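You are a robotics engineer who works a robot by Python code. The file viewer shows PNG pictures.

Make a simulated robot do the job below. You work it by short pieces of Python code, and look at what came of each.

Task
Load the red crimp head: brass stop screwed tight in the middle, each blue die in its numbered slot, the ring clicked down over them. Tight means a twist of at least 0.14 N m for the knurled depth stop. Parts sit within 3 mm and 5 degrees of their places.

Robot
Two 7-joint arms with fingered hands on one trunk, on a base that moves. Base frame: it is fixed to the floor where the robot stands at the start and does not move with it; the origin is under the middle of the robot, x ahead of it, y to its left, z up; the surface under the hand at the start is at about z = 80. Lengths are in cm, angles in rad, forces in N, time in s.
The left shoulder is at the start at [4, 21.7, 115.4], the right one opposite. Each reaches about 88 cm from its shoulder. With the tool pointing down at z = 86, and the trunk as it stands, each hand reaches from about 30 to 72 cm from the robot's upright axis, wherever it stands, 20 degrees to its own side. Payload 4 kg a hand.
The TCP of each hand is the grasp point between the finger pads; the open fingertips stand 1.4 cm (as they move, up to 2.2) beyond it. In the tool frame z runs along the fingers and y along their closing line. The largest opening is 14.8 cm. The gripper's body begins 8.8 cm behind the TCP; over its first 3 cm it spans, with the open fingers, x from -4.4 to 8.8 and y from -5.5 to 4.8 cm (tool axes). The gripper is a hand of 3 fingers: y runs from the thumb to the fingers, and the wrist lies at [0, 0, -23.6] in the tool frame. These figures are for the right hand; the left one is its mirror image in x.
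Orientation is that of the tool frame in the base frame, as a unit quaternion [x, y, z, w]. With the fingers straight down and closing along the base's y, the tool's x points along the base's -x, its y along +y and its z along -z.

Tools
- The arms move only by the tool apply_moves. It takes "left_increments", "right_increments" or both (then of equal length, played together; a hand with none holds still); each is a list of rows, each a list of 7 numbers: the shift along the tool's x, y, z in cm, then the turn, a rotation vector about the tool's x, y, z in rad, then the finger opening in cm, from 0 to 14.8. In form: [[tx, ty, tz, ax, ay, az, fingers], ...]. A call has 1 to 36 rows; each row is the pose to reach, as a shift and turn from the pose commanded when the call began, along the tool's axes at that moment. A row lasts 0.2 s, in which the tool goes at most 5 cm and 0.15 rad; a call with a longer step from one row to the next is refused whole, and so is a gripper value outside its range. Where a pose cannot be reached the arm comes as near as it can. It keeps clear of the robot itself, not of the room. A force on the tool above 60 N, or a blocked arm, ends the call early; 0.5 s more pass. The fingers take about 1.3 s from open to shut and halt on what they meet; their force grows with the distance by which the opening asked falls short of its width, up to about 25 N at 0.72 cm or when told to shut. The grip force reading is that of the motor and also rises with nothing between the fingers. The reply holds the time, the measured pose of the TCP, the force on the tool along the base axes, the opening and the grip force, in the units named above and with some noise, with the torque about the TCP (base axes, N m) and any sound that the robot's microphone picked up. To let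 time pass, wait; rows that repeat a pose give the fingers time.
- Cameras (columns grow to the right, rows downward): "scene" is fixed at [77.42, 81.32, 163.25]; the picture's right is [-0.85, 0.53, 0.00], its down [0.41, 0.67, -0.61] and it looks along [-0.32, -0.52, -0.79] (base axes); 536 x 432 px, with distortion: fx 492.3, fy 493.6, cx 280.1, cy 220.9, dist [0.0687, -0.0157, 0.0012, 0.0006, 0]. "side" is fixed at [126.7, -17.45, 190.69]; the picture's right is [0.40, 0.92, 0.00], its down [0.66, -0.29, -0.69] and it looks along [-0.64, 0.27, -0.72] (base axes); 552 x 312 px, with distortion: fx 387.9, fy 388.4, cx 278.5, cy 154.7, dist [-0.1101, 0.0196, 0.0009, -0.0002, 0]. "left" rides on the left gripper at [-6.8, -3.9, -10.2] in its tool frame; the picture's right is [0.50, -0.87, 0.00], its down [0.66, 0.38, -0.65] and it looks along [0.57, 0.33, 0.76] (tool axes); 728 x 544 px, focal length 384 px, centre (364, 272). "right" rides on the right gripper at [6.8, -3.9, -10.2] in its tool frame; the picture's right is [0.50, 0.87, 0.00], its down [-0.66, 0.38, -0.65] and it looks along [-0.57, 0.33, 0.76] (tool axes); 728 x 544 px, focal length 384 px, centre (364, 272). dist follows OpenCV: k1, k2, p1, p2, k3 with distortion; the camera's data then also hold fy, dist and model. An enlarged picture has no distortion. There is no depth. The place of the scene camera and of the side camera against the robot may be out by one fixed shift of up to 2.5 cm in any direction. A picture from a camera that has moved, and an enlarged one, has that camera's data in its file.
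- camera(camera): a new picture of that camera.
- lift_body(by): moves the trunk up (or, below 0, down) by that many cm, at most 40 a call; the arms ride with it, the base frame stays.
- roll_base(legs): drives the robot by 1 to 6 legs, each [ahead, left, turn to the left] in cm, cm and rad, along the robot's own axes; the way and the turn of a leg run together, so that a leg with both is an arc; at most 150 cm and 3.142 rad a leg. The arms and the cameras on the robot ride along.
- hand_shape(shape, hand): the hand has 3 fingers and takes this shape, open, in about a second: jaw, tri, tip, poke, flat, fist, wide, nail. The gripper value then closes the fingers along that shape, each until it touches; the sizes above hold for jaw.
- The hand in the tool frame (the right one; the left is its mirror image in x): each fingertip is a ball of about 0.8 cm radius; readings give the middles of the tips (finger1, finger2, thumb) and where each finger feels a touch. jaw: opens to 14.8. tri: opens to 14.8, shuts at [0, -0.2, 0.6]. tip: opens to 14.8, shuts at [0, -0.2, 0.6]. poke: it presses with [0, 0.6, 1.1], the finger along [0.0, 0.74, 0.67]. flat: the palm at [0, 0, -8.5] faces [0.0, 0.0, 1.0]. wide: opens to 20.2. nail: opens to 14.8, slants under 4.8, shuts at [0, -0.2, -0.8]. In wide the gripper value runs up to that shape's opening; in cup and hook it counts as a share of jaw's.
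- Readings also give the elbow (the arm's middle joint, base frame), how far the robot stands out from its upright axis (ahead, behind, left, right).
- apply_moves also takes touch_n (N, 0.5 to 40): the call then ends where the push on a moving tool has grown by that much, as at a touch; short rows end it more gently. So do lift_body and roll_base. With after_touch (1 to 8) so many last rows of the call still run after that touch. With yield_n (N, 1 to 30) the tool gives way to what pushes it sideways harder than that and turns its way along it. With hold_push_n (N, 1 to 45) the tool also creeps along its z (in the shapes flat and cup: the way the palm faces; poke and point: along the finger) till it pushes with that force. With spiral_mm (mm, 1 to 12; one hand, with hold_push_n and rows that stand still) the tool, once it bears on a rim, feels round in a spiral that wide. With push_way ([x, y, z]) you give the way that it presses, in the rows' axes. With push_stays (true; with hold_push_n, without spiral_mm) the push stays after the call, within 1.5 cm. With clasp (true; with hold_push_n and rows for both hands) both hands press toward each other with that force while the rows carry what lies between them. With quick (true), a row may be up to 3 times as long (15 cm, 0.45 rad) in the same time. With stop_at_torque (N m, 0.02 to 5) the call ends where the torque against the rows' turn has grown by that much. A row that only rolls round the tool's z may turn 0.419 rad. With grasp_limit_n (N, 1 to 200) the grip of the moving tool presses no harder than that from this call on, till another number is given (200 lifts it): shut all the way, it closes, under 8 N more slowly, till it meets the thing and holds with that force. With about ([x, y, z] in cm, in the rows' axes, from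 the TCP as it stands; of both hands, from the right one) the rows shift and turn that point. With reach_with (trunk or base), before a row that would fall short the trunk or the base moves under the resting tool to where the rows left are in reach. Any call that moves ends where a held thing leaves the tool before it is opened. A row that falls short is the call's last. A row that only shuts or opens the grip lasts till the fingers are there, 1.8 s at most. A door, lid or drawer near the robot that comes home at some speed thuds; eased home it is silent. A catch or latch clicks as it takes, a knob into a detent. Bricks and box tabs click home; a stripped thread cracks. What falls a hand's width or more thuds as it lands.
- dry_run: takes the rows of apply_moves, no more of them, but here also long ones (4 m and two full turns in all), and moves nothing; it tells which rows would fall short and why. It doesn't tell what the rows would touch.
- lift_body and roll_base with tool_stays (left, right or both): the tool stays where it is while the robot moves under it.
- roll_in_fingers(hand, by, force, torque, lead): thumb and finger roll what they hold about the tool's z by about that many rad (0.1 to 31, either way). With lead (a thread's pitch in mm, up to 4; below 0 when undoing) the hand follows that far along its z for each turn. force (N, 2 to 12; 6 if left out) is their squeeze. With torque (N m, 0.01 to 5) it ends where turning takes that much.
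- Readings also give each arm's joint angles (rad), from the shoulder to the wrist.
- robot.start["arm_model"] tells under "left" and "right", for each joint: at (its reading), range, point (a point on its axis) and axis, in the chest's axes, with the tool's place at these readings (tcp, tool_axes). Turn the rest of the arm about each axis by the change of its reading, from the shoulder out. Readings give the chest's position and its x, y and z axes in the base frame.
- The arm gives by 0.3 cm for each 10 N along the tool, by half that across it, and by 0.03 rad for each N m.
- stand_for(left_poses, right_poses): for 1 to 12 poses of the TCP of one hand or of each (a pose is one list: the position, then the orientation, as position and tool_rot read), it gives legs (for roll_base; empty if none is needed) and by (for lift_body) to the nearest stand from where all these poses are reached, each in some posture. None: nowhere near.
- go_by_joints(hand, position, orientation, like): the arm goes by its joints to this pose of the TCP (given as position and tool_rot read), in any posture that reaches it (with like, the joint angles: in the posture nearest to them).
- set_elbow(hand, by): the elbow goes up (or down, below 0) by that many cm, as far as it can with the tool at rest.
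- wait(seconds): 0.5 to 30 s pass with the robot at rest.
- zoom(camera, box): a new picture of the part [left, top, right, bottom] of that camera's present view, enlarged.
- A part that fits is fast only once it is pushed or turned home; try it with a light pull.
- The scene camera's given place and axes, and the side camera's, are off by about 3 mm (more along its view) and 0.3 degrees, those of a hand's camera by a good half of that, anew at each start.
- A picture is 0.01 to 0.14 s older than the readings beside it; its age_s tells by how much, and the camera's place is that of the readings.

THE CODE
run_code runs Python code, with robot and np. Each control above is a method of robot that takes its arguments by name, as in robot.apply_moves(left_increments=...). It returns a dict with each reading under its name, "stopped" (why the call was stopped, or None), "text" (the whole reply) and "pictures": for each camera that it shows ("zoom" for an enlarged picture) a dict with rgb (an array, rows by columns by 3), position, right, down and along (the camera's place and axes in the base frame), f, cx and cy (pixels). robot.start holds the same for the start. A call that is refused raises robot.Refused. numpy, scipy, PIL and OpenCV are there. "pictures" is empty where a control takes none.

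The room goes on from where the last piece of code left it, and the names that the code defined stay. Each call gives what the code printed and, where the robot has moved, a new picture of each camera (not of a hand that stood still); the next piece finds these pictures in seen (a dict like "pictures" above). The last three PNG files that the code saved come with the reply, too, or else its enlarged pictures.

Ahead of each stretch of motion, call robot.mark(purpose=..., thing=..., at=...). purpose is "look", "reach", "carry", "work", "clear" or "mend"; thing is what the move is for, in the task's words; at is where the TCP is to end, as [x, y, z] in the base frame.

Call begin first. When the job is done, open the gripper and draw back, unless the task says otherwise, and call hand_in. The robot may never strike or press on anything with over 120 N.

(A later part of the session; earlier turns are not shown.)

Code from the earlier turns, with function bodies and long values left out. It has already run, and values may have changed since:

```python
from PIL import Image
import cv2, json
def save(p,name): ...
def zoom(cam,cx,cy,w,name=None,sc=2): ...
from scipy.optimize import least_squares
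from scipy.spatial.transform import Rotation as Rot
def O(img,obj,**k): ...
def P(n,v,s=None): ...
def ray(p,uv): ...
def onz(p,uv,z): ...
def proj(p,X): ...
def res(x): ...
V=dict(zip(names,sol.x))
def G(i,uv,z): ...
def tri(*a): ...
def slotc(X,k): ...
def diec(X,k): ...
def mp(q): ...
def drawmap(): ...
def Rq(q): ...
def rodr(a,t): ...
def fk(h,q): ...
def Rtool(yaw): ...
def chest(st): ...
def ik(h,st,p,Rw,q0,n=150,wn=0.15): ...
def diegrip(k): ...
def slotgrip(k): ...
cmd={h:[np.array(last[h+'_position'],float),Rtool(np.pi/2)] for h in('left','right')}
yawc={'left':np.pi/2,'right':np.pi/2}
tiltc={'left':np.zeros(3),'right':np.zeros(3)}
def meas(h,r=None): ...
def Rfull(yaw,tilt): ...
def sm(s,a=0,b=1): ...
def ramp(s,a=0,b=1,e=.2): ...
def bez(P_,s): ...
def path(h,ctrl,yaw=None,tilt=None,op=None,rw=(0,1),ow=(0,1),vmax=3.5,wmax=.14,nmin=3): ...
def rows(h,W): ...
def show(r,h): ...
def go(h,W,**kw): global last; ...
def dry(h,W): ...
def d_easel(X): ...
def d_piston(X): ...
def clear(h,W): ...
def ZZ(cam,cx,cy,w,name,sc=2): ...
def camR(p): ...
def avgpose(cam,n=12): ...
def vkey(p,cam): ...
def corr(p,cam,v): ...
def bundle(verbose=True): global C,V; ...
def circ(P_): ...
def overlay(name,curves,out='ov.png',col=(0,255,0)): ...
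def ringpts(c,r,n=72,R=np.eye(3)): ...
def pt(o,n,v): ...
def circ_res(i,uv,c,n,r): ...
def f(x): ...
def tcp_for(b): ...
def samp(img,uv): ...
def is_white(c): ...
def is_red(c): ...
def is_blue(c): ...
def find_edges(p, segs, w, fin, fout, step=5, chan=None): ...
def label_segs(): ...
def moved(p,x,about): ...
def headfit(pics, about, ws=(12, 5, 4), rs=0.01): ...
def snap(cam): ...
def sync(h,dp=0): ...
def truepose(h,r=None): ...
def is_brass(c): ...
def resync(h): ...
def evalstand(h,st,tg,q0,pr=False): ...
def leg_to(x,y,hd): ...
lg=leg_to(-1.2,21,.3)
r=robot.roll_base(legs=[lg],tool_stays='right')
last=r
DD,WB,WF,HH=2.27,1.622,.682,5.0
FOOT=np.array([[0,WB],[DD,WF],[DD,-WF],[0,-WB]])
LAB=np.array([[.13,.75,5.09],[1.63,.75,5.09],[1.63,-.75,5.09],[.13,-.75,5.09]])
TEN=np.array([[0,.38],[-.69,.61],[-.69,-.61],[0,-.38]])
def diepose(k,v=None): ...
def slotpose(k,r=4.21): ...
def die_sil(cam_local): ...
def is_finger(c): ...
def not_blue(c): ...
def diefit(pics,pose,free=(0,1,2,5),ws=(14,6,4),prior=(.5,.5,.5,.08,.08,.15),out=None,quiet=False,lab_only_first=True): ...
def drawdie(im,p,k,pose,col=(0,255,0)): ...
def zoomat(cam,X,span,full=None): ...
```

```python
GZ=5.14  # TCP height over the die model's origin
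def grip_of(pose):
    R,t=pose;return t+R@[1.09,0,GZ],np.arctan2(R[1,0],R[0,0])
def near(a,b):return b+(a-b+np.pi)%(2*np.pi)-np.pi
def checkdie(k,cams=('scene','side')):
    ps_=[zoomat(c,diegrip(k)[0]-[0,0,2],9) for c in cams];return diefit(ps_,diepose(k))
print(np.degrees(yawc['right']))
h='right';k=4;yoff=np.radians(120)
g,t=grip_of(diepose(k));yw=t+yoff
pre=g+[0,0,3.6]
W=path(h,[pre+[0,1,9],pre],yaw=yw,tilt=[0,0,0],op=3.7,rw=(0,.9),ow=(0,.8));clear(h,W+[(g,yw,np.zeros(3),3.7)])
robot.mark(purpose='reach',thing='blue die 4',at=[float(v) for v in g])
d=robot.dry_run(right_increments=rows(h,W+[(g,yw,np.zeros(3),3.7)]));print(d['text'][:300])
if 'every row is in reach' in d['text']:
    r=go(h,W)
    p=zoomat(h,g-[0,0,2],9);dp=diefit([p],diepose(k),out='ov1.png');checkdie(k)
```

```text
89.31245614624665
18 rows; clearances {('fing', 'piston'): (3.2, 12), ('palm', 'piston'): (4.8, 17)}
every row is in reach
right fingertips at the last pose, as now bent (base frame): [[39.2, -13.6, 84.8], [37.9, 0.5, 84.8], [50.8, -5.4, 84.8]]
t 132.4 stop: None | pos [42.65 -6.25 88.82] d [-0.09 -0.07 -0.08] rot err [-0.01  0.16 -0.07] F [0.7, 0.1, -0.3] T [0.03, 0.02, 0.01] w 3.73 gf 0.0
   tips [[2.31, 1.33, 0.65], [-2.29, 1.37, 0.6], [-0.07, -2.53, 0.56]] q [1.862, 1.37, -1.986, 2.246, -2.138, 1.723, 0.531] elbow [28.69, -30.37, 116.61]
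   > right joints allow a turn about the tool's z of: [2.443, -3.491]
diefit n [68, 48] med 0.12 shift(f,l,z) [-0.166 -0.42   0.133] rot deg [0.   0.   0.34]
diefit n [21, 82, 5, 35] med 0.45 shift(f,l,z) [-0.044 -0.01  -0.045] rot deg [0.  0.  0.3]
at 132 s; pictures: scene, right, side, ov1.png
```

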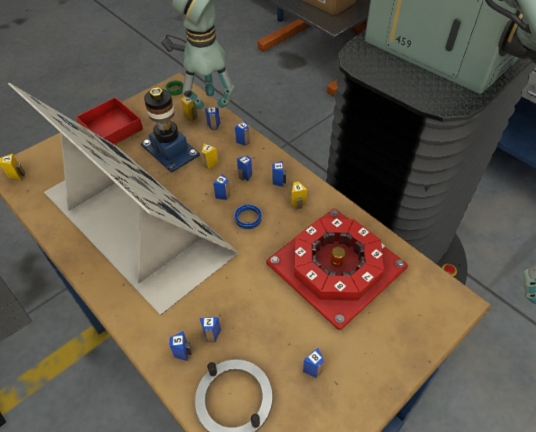

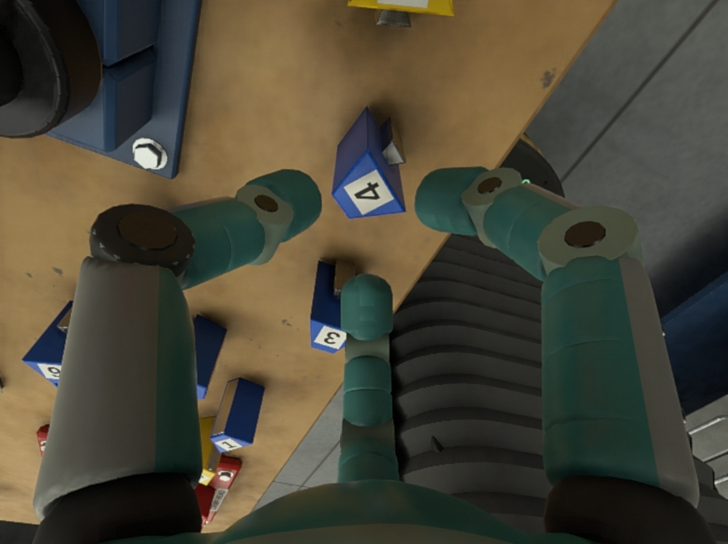

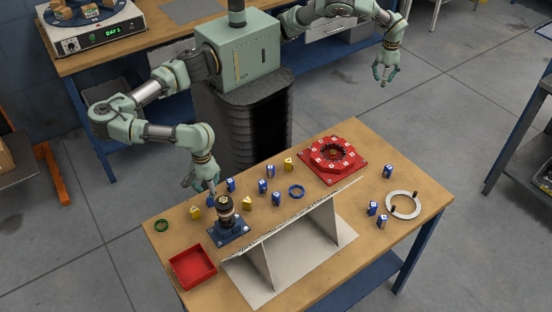

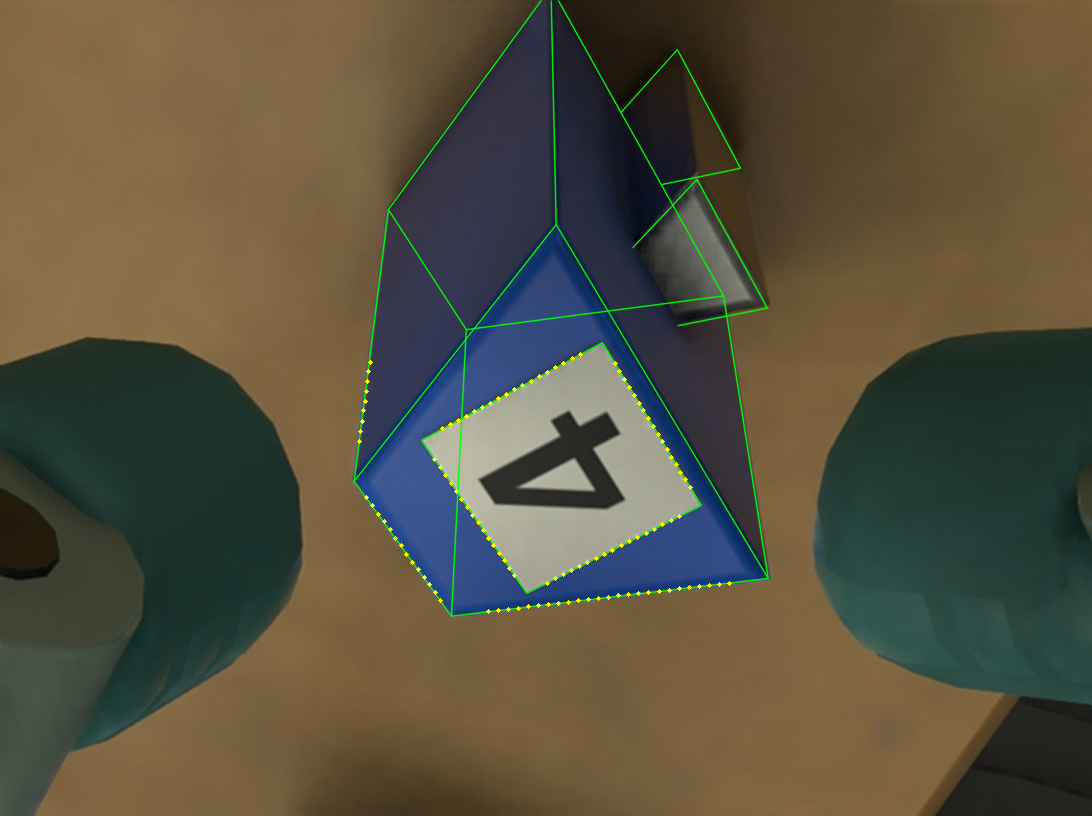

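```python
g2,t2=grip_of(dp);sync(h);tgt=g+.8*(g2-g);yw=near(t2+yoff,yawc[h]);print(g,g2)
W=path(h,[tgt+[0,0,1.8],tgt],yaw=yw,vmax=1.0)
r=go(h,W,touch_n=5)
if not r['stopped']:
    r=go(h,[(cmd[h][0],yawc[h],tiltc[h],0.0)],grasp_limit_n=14)
    p=zoomat(h,g-[0,0,1.7],10);dq=diefit([p],dp,free=range(6),out='ov1.png');checkdie(k)
    pm,Rm=meas(h);print('grip point in tool',Rm.T@(grip_of(dq)[0]-pm))
    print('touch in die',[(dq[0].T@(pm+Rm@np.array(q)-dq[1])).round(2) for q in r[h+'_touch']])
```

```text
[42.73932909 -6.18291047 85.30416193] [43.05296135 -6.50764688 85.43732928]
t 135.0 stop: None | pos [43.06 -6.3  85.59] d [0.07 0.14 0.18] rot err [ 0.07  0.25 -0.01] F [-0.7, 0.0, 0.2] T [0.0, -0.03, 0.04] w 3.73 gf 0.1
   tips [[2.31, 1.33, 0.65], [-2.29, 1.37, 0.6], [-0.07, -2.53, 0.56]] q [1.768, 1.354, -2.005, 2.22, -2.168, 1.618, 0.569] elbow [28.97, -29.86, 116.15]
   > right joints allow a turn about the tool's z of: [2.443, -3.665]
t 136.4 stop: None | pos [43.06 -6.32 85.54] d [0.07 0.12 0.13] rot err [-0.02  0.32 -0.01] F [-0.3, 1.4, -0.6] T [0.0, -0.03, -0.02] w 1.85 gf 9.4
   tips [[1.47, 0.81, 0.47], [-1.52, 0.91, 0.55], [-0.03, -1.5, 0.5]] q [1.768, 1.354, -2.005, 2.218, -2.168, 1.618, 0.569] elbow [28.97, -29.86, 116.15]
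   > right_touch: [[1.05, 0.54, 0.52], [-1.21, 0.61, 0.61], [-0.14, -1.01, 0.52]]
   > right joints allow a turn about the tool's z of: [2.443, -3.665]
diefit n [55, 36] med 0.11 shift(f,l,z) [ 0.032 -0.021 -0.051] rot deg [-0.02 -0.   -0.02]
diefit n [20, 47, 6, 31] med 0.42 shift(f,l,z) [-0.072 -0.083 -0.051] rot deg [0.   0.   0.16]
grip point in tool [ 0.16883586 -0.00804017  0.15399252]
touch in die [array([0.05, 0.04, 4.78]), array([1.97, 1.23, 4.69]), array([ 1.86, -0.71,  4.77])]
at 136 s; pictures: scene, right, side, ov1.png
```

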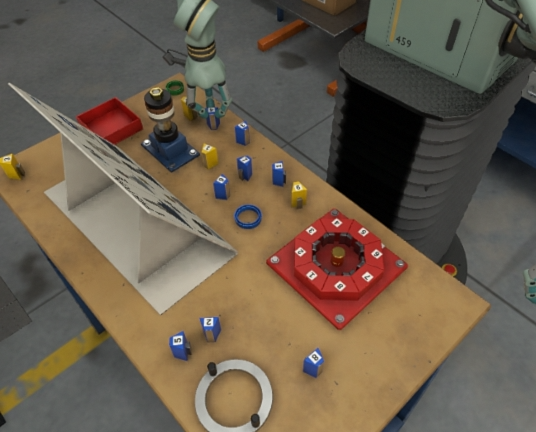

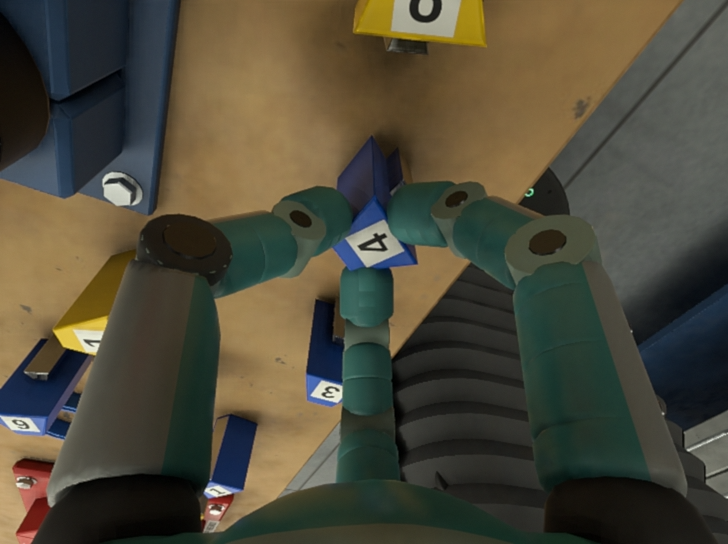

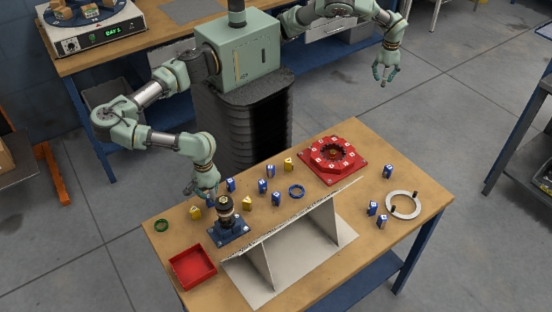

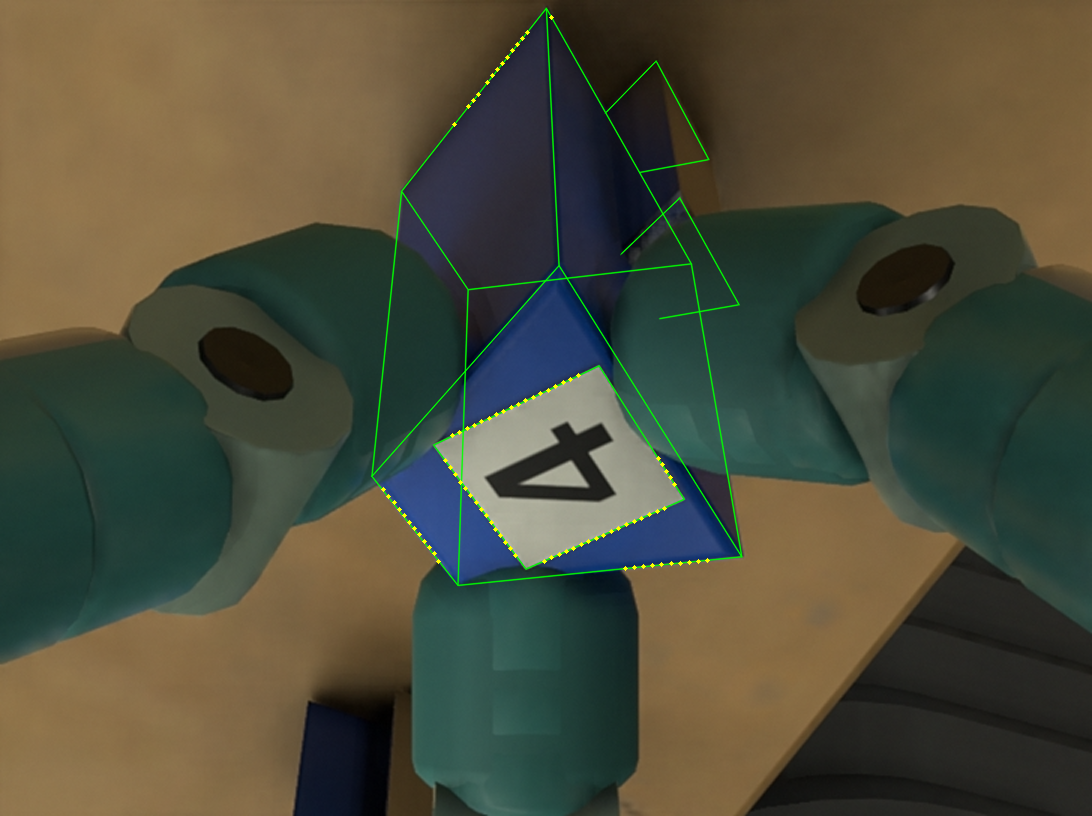

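```python
def drawtips(im,p,k,h,pose=None):
    pm,Rm=pose or meas(h)
    for q in last[h+'_fingertips']:
        X=pm+Rm@np.array(q);u=proj(p,X)*k;rr=.8*p['f']*k/((X-p['position'])@p['along']);cv2.circle(im,(int(u[0]),int(u[1])),int(rr),(255,0,0),1,cv2.LINE_AA)
def view(p,out,dies=(),h=None,pose=None):
    k=1.5 if p['rgb'].shape[1]>600 else 2;im=cv2.resize(np.asarray(p['rgb']).astype(np.uint8),None,fx=k,fy=k,interpolation=cv2.INTER_CUBIC)
    for d in dies:drawdie(im,p,k,d)
    if h:drawtips(im,p,k,h,pose)
    Image.fromarray(im).save(out)
view(corr(zoom('scene',212,110,50),'scene',V),'ov1.png',[diepose(4)],h)
view(corr(zoom('side',208,196,50),'side',V),'ov2.png',[diepose(4)],h)
view(p,'ov3.png',[],h)
```

```text
at 136 s; pictures: ov1.png, ov2.png, ov3.png
```

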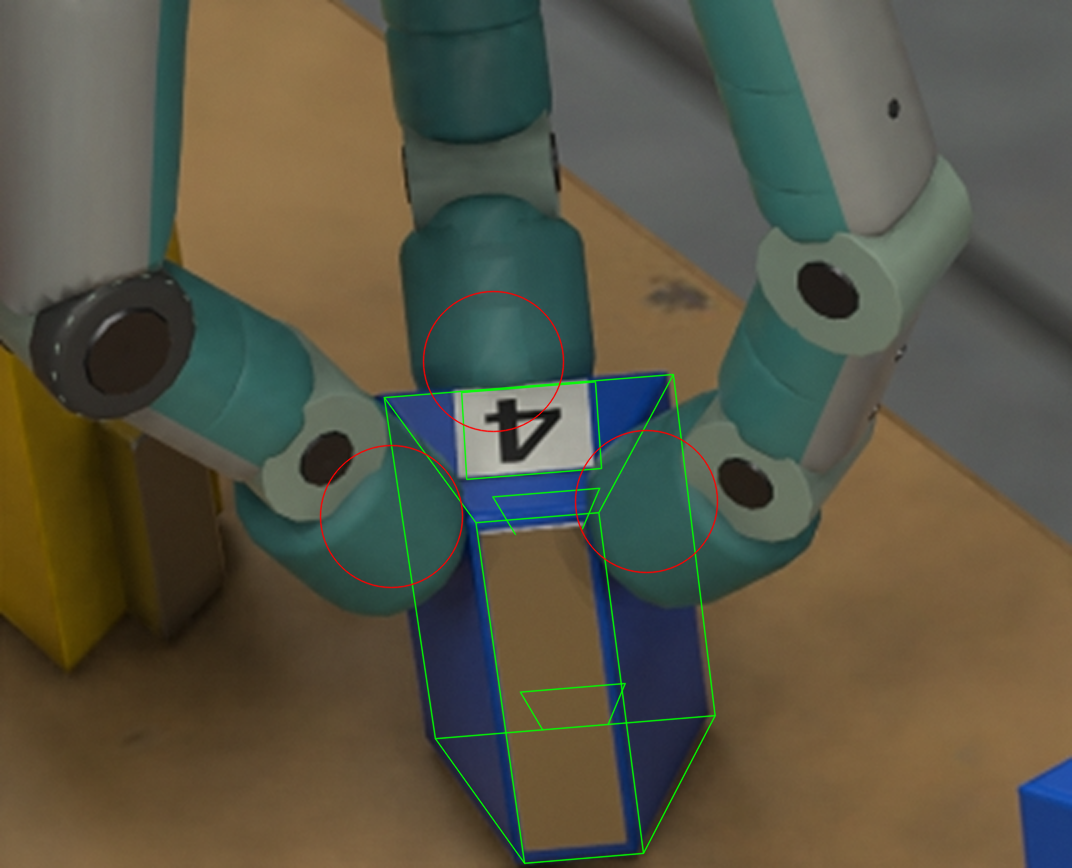

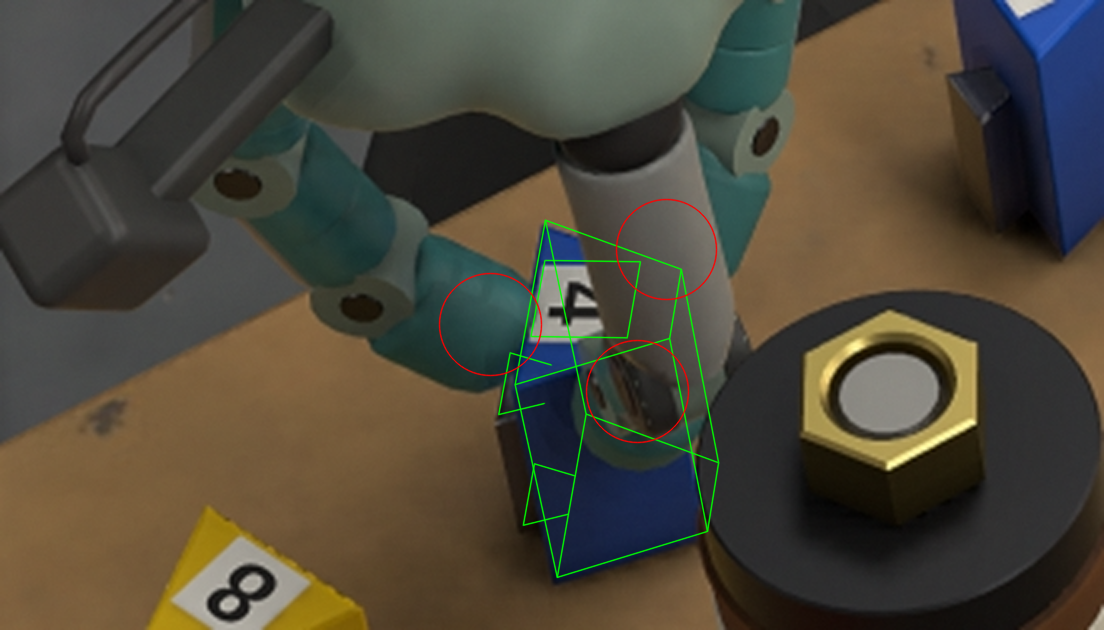

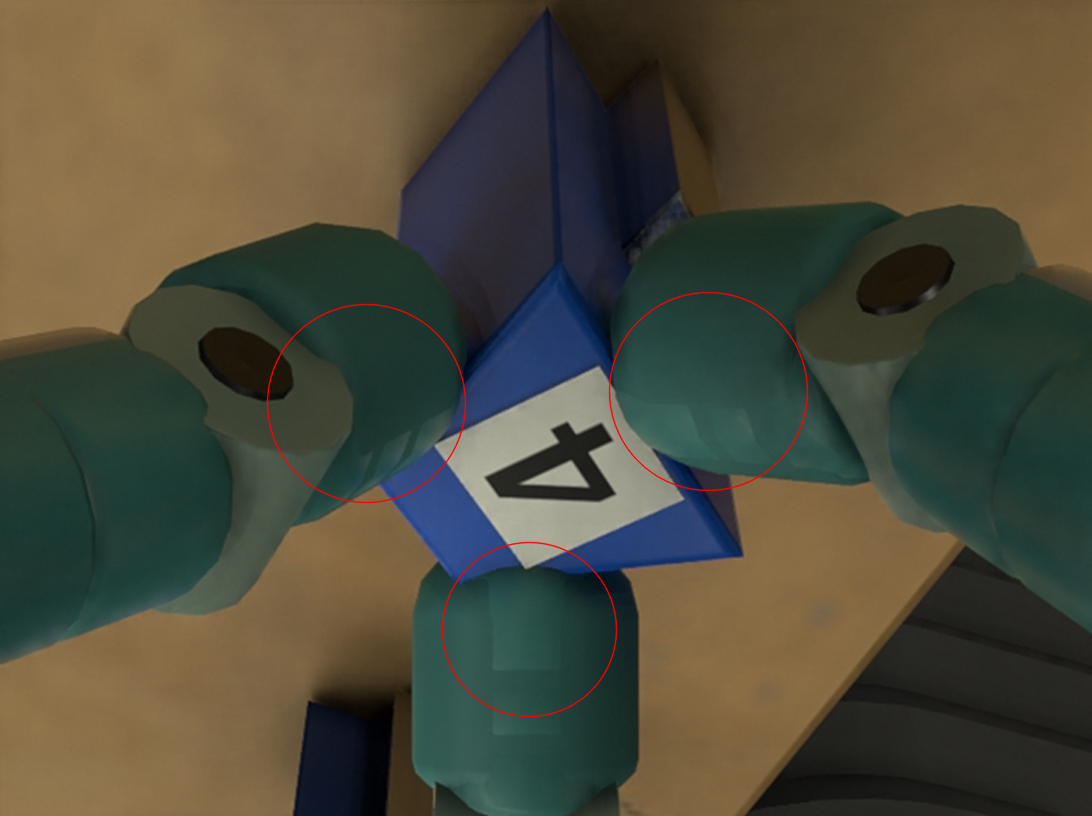

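```python
def intool(h,pose):
    pm,Rm=meas(h);return Rm.T@pose[0],Rm.T@(pose[1]-pm)
def fromtool(h,T,hand=None):
    pm,Rm=hand or meas(h);return Rm@T[0],pm+Rm@T[1]
T=intool(h,dq)
robot.mark(purpose='carry',thing='blue die 4',at=[float(v) for v in grip_of(slotpose(4))[0]])
sync(h);W=path(h,[cmd[h][0]+[0,0,2.5]],vmax=1.0);r=go(h,W)
p=zoomat(h,meas(h)[0]-[0,0,1.7],10);dq=diefit([p],fromtool(h,T),free=range(6),out='ov1.png');T=intool(h,dq)
```

```text
t 137.6 stop: None | pos [43.08 -6.37 88.  ] d [ 0.02 -0.05 -0.04] rot err [ 0.07  0.25 -0.01] F [0.2, 0.0, -1.5] T [0.02, -0.07, -0.02] w 1.85 gf 13.9
   tips [[1.47, 0.81, 0.47], [-1.52, 0.91, 0.55], [-0.03, -1.5, 0.5]] q [1.822, 1.365, -1.972, 2.231, -2.145, 1.7, 0.525] elbow [28.64, -30.15, 116.24]
   > right_touch: [[0.93, 0.45, 0.49], [-1.24, 0.66, 0.49], [-0.09, -0.98, 0.48]]
   > right joints allow a turn about the tool's z of: [2.443, -3.491]
diefit n [55, 38] med 0.08 shift(f,l,z) [ 0.046  0.064 -0.057] rot deg [-0.45  0.29 -0.47]
at 138 s; pictures: scene, right, side, ov1.png
```

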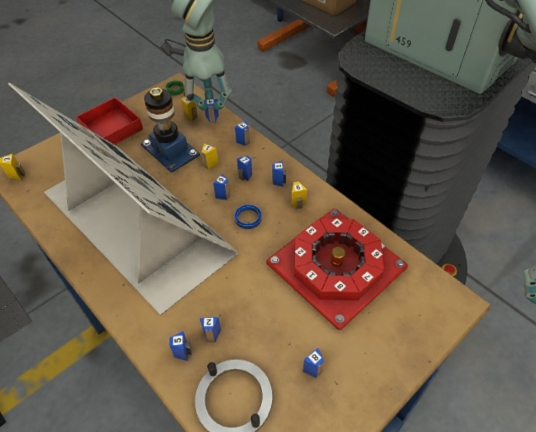

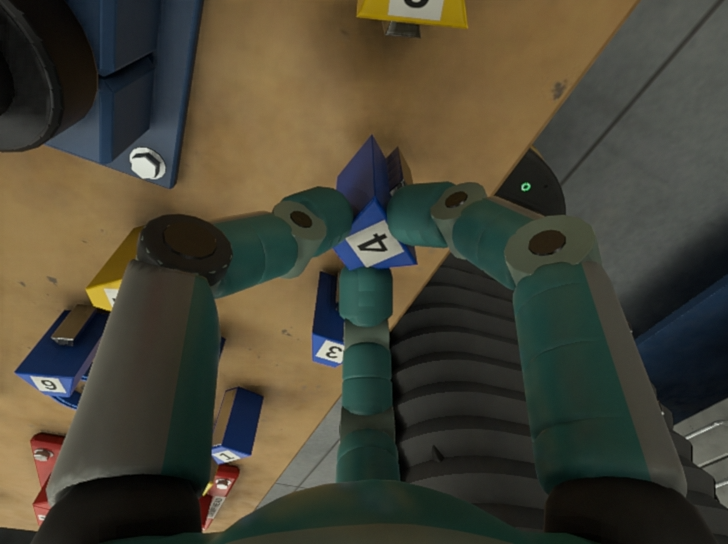

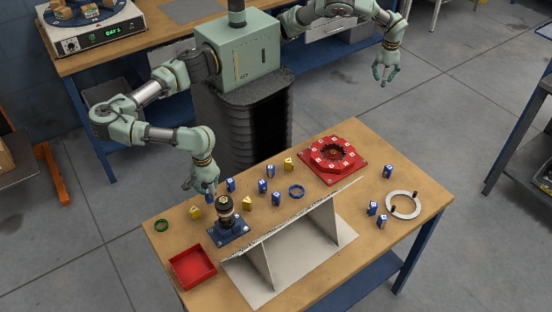

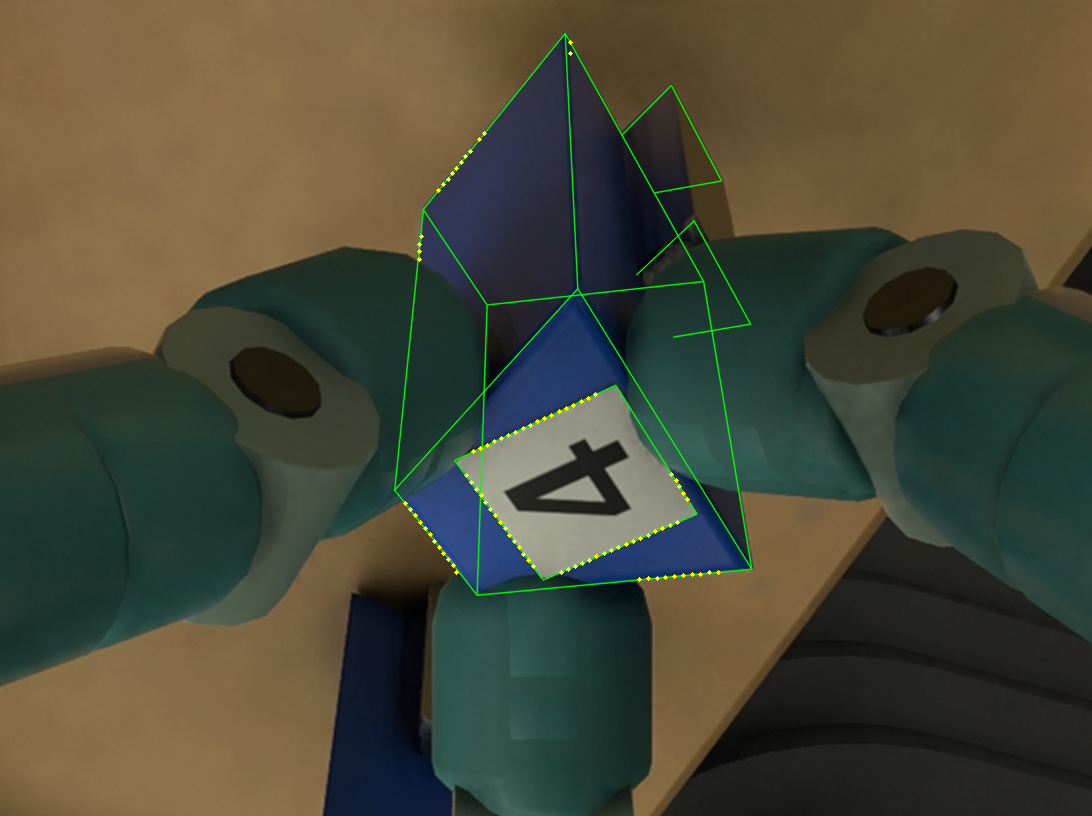

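```python
def is_blue(c):return (c[...,2]>1.13*c[...,1])&(c[...,2]>.92*c[...,0])&(c[...,2]>18)
def not_blue(c):return (c[...,0]>1.22*c[...,2])&(c[...,0]>c[...,1])
def hand_for(h,T,pose,yawnear):
    R=pose[0]@T[0].T;p=pose[1]-R@T[1];yw=near(np.arctan2(R[1,1],R[0,1]),yawnear)
    return p,yw,Rot.from_matrix(R@Rtool(yw).T).as_rotvec()
def up(pose,dz):return pose[0],pose[1]+[0,0,dz]
def carry_path(h,tgt,yw,tl,ztop,vmax=4):
    p0=cmd[h][0];d=tgt-p0;d[2]=0
    a=np.r_[p0[:2],ztop];b=np.r_[tgt[:2],ztop]
    return path(h,[a,a+[0,0,1]+.1*d,b+[0,0,1]-.15*d,b,tgt],yaw=yw,tilt=tl,vmax=vmax,rw=(.08,.92))
hv,yw,tl=hand_for(h,T,up(slotpose(4),4.0),yawc[h]);print(hv,np.degrees(yw),np.degrees(tl))
sync(h);W=carry_path(h,hv,yw,tl,96);print(np.array([w[0] for w in W]).round(1).tolist());clear(h,W)
d=robot.dry_run(right_increments=rows(h,W+[(hv-[0,0,4],yw,tl,0)]));print(d['text'][:300])
if 'every row is in reach' in d['text']:r=go(h,W)
```

```text
[38.88964733 40.29120863 90.84205288] 177.07255557963816 [ 0.53704945  0.56437463 -0.00261787]
[[43.1, -6.4, 88.1], [43.1, -6.4, 88.4], [43.1, -6.3, 89.0], [43.1, -6.3, 89.7], [43.1, -6.1, 90.5], [43.0, -5.7, 91.4], [43.0, -4.9, 92.4], [42.8, -3.7, 93.3], [42.7, -1.9, 94.1], [42.5, 0.5, 94.8], [42.2, 3.4, 95.4], [41.9, 6.8, 95.8], [41.6, 10.4, 96.0], [41.2, 14.3, 96.2], [40.9, 18.2, 96.2], [40.5, 22.1, 96.2], [40.2, 25.9, 96.0], [39.9, 29.4, 95.7], [39.6, 32.4, 95.4], [39.4, 35.1, 94.9], [39.2, 37.1, 94.3], [39.0, 38.5, 93.7], [39.0, 39.4, 93.1], [38.9, 39.9, 92.5], [38.9, 40.1, 91.9], [38.9, 40.2, 91.5], [38.9, 40.3, 91.1], [38.9, 40.3, 90.9], [38.9, 40.3, 90.8]]
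29 rows; clearances {('palm', 'piston'): (4.5, 0), ('fing', 'piston'): (2.9, 6)}
every row is in reach
right fingertips at the last pose, as now bent (base frame): [[38.0, 39.0, 86.4], [38.0, 42.0, 86.3], [40.3, 40.3, 86.4]]
t 144.5 stop: None | pos [38.9  40.32 90.94] d [0.01 0.03 0.1 ] rot err [-0.2  -0.09  0.01] F [0.9, 0.2, -2.8] T [0.02, 0.0, -0.02] w 1.85 gf 14.2
   tips [[1.28, 0.84, 0.49], [-1.67, 0.78, 0.52], [-0.03, -1.5, 0.5]] q [1.663, 0.038, -1.696, 1.623, -2.012, 1.726, 1.384] elbow [43.4, 12.55, 117.97]
   > right_touch: [[0.9, 0.5, 0.5], [-1.22, 0.55, 0.46], [-0.09, -0.99, 0.57]]
   > right joints allow a turn about the tool's z of: [2.094, -4.363]
at 144 s; pictures: scene, right, side
```

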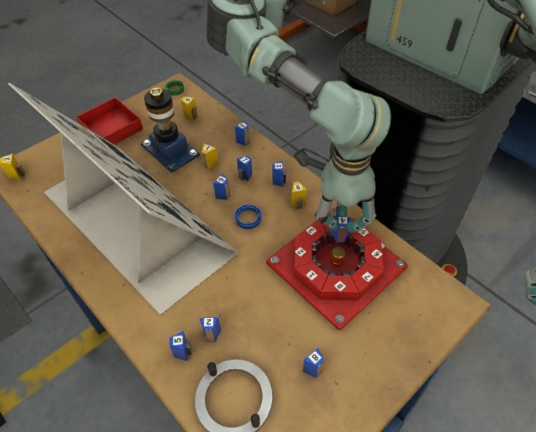

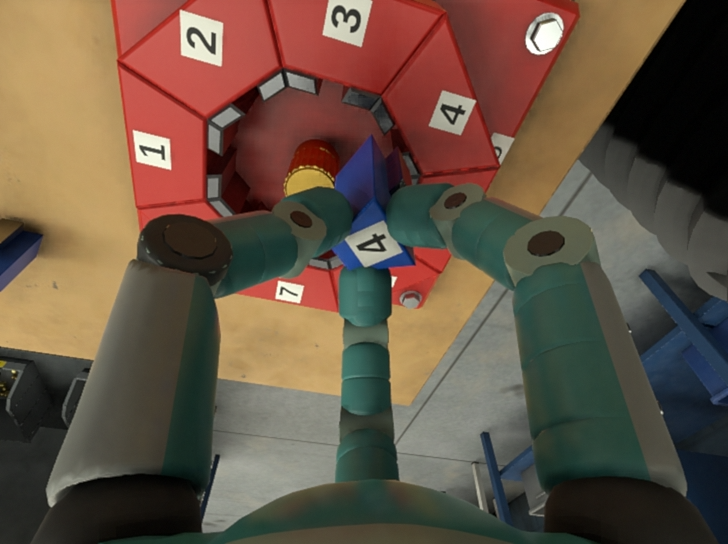

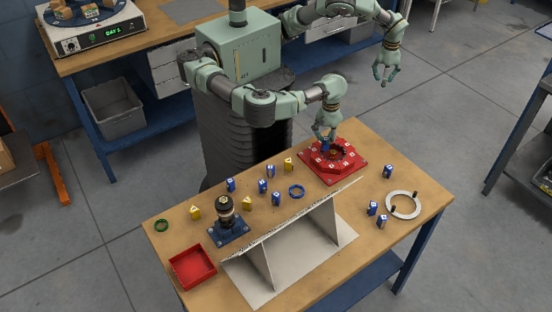

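```python
HC=np.array([V['hx'],V['hy'],V['hz']])
FIX={}
for c in('scene','side'):
    p=zoomat(c,HC,20);FIX[c]=headfit([p],HC,ws=(3,2),rs=.001)
def report(pose,k):
    R0,t0=slotpose(k);R,t=pose
    print('in slot frame: tenon foot (f,l,up)',(R0.T@(t+R@[-.35,0,0]-t0)+[.35,0,0]).round(3),'top',(R0.T@(t+R@[0,0,5]-t0)-[0,0,5]).round(3),'rot deg',np.degrees(Rot.from_matrix(R0.T@R).as_rotvec()).round(2))
def measure_held(h,T,k,outs=True):
    pm,Rm=meas(h);full=snap(h);x=headfit([full],pm)
    hand=(pm+x[:3],Rot.from_rotvec(x[3:]).as_matrix()@Rm);d0=fromtool(h,T,hand);ctr=d0[1]+d0[0]@[1,0,2.8]
    p=moved(zoomat(h,ctr-x[:3],10.5,full),x,pm)
    d1=diefit([p],d0,free=range(6));report(d1,k)
    ps_=[p]+[moved(zoomat(c,ctr,12),FIX[c],HC) for c in('scene','side')]
    d2=diefit(ps_,d1,free=range(6),ws=(5,4),out='ov1.png' if outs else None);report(d2,k)
    if outs:view(ps_[1],'ov2.png',[d2]);view(ps_[2],'ov3.png',[d2])
    return d2,hand
dq,hand=measure_held(h,T,4)
```

```text
headfit labels [1, 2, 3, 5, 6, 7, 8] n 187 med 0.11 dp [0.01  0.005 0.02 ] dr deg [-0.    0.    0.01]
headfit labels [1, 2, 3, 4, 5, 6, 7, 8] n 100 med 0.09 dp [ 0.004 -0.016  0.028] dr deg [-0. -0.  0.]
headfit labels [1, 2, 3, 4, 6, 7] n 124 med 0.57 dp [-0.138  0.331  0.056] dr deg [0.05 0.07 0.02]
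diefit n [54, 46] med 0.11 shift(f,l,z) [-0.035 -0.019  0.041] rot deg [-0.14 -0.09 -1.09]
in slot frame: tenon foot (f,l,up) [0.192 0.292 4.196] top [0.194 0.307 4.196] rot deg [-0.24  0.03 -1.05]
diefit n [53, 47, 32, 45, 14, 29] med 0.44 shift(f,l,z) [ 0.04   0.072 -0.094] rot deg [-0.09 -0.54 -0.11]
in slot frame: tenon foot (f,l,up) [0.275 0.358 4.089] top [0.23  0.38  4.091] rot deg [-0.33 -0.52 -1.16]
at 144 s; pictures: ov1.png, ov2.png, ov3.png
```

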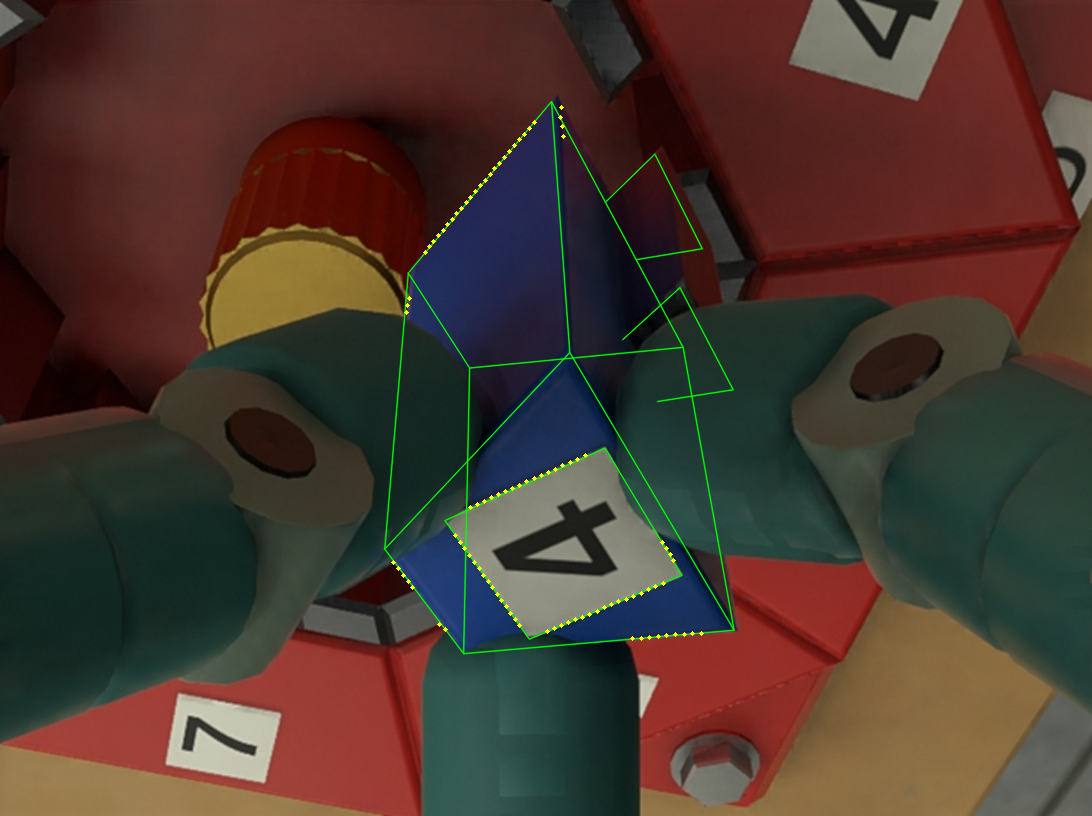

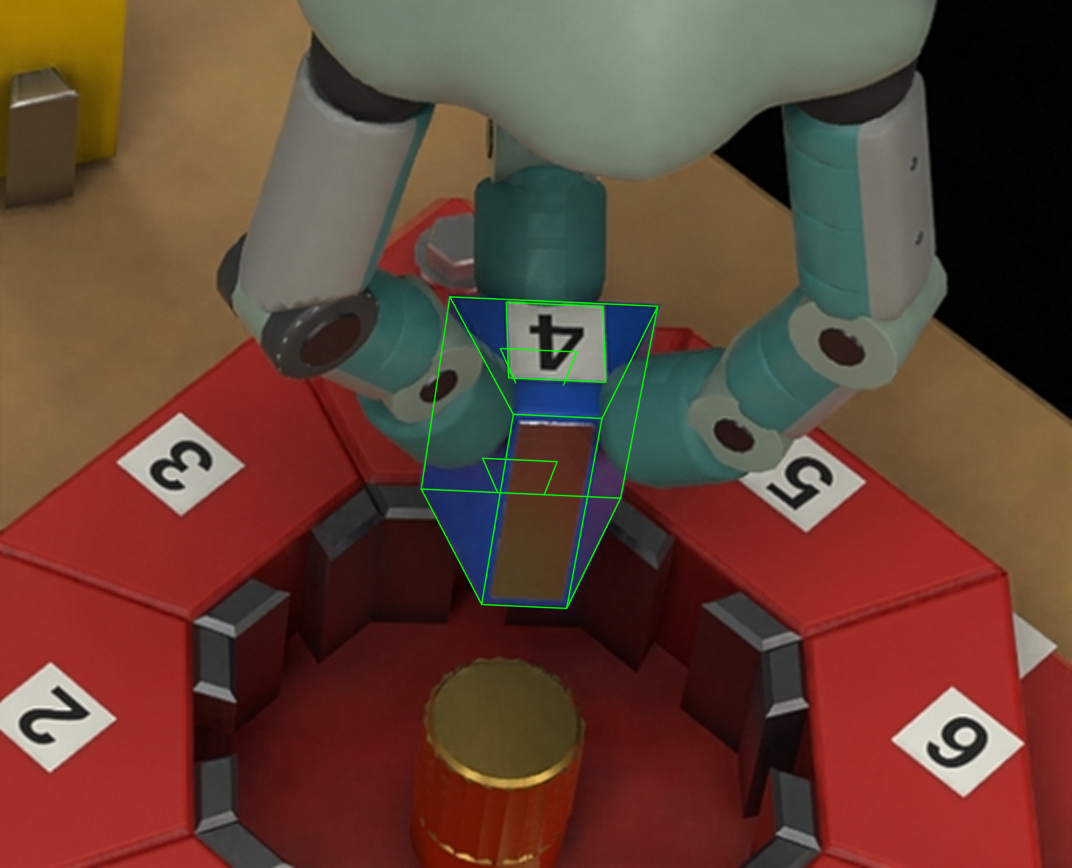

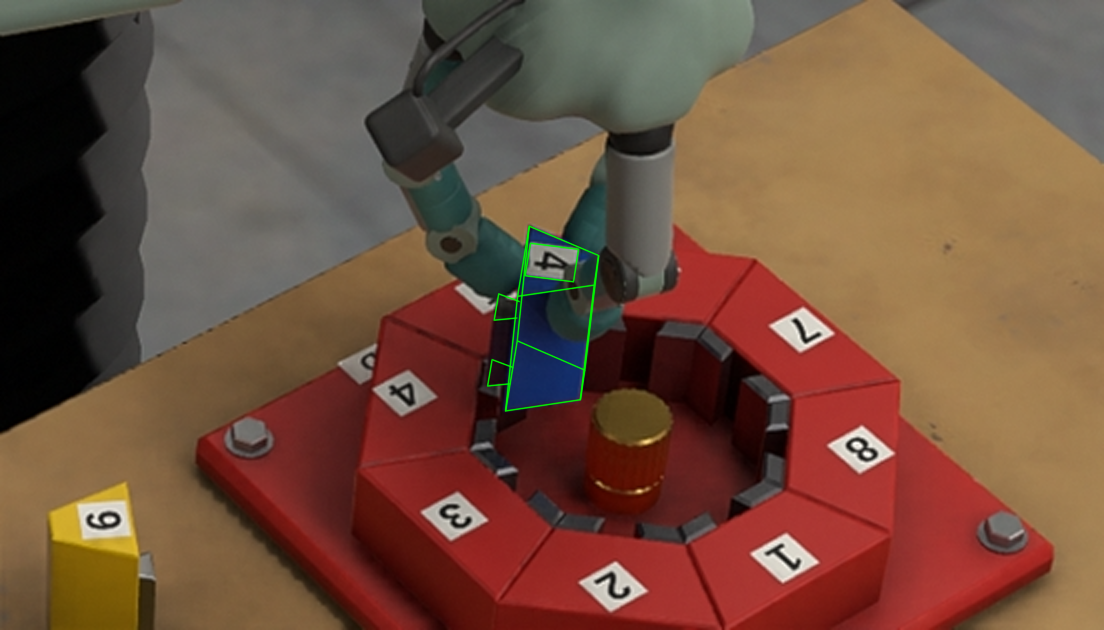

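```python
V['rightpy']+=.24;V['rightpz']+=.21
def insert_path(h,k,dq,hand,up_end,bias=(0,0)):
    # the move that takes the die from dq to its slot's axis, applied to the commanded pose
    T_=(hand[1].T@dq[0],hand[1].T@(dq[1]-hand[0]));sp=slotpose(k);u0=dq[1][2]-sp[1][2]
    sp=(sp[0],sp[1]+sp[0]@[bias[0],bias[1],0])
    Rg=sp[0]@T_[0].T;dR=Rg@hand[1].T;Rc=dR@cmd[h][1];yw=near(np.arctan2(Rc[1,1],Rc[0,1]),yawc[h]);tl=Rot.from_matrix(Rc@Rtool(yw).T).as_rotvec()
    cmd[h][0]=hand[0].copy();at=lambda u:sp[1]+[0,0,u]-Rg@T_[1]
    return at,u0,yw,tl
def slide(h,at,u0,yw,tl,u1,ue):
    W=path(h,[at((u0+u1)/2+.1),at(u1)],yaw=yw,tilt=tl,rw=(0,.8),vmax=.45,nmin=4)
    u=u1
    while u>ue+1e-6:
        u=max(ue,u-(.2 if(u>2.45 or u<ue+.7) else .4));W.append((at(u),yw,tl,0.0))
    return [(p,y,t,0.0) for p,y,t,o in W]
at,u0,yw,tl=insert_path(h,4,dq,hand,0)
W=slide(h,at,u0,yw,tl,3.3,-.3);print(len(W))
r=go(h,W,touch_n=5);print('up now',meas(h)[0][2]-at(0)[2])
```

```text
17
t 146.8 stop: stopped in row 9 (right hand): the force on the tool changed by as much as was asked; the commanded pose now lies on the row's line, as far along as the tool got | pos [38.9  39.91 89.69] d [-0.04 -0.36  3.1 ] rot err [-0.17  0.08 -0.17] F [0.0, 0.4, -1.9] T [0.05, -0.02, 0.01] w 1.85 gf 14.0
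   tips [[1.4, 0.75, 0.47], [-1.67, 0.73, 0.38], [-0.03, -1.5, 0.5]] q [1.642, 0.047, -1.71, 1.62, -2.012, 1.71, 1.36] elbow [43.66, 12.4, 117.05]
   > right_touch: [[0.92, 0.53, 0.46], [-1.09, 0.54, 0.5], [-0.07, -0.94, 0.5]]
   > right joints allow a turn about the tool's z of: [2.094, -4.363]
   > stopped in row 9 (right hand): the force on the tool changed by as much as was asked; the commanded pose now lies on the row's line, as far along as the tool got
up now 2.7963528400312185
at 147 s; pictures: scene, right, side
```

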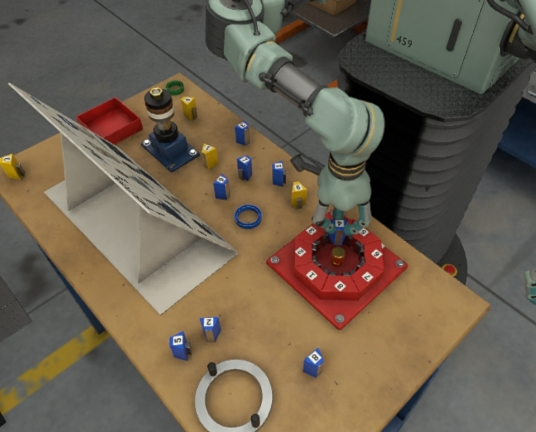

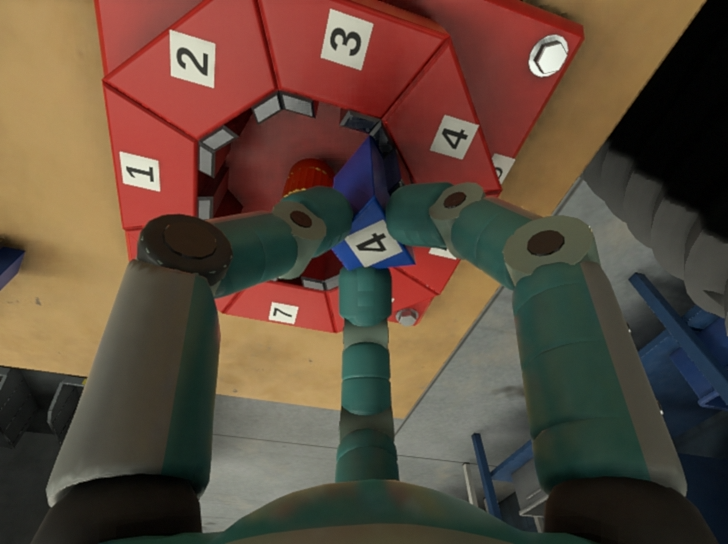

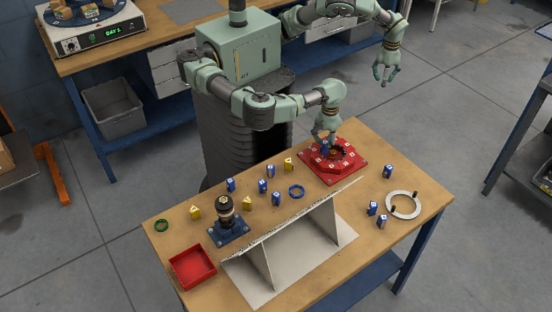

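```python
Mt=np.array([[.5,.87,0],[-.66,.38,-.65],[-.57,.33,.76]]).T
T=(hand[1].T@dq[0],hand[1].T@(dq[1]-hand[0])+Mt@[0,.24,.21])
dq,hand=measure_held(h,T,4)
pm=meas(h)[0];full=snap(h);x=headfit([full],pm)
p=moved(zoomat(h,dq[1]+dq[0]@[-.3,0,.5],4,full),x,pm);view(p,'ov3.png',[dq])
```

```text
headfit labels [1, 2, 3, 4, 5, 6, 7] n 140 med 0.54 dp [ 0.007 -0.068 -0.024] dr deg [ 0.09 -0.04  0.03]
diefit n [54, 49] med 0.14 shift(f,l,z) [ 0.15  -0.215  0.117] rot deg [ 0.32 -0.65  0.16]
in slot frame: tenon foot (f,l,up) [-0.014 -0.107  2.873] top [-0.073 -0.143  2.877] rot deg [ 0.41 -0.68 -0.01]
diefit n [55, 48, 32, 51, 14, 21] med 0.33 shift(f,l,z) [ 0.029  0.049 -0.07 ] rot deg [-0.02 -0.35  0.04]
in slot frame: tenon foot (f,l,up) [ 0.043 -0.06   2.795] top [-0.046 -0.094  2.801] rot deg [ 0.39 -1.03  0.04]
headfit labels [1, 2, 3, 4, 5, 6, 7] n 140 med 0.54 dp [ 0.007 -0.067 -0.023] dr deg [ 0.09 -0.04  0.04]
at 147 s; pictures: ov1.png, ov2.png, ov3.png
```

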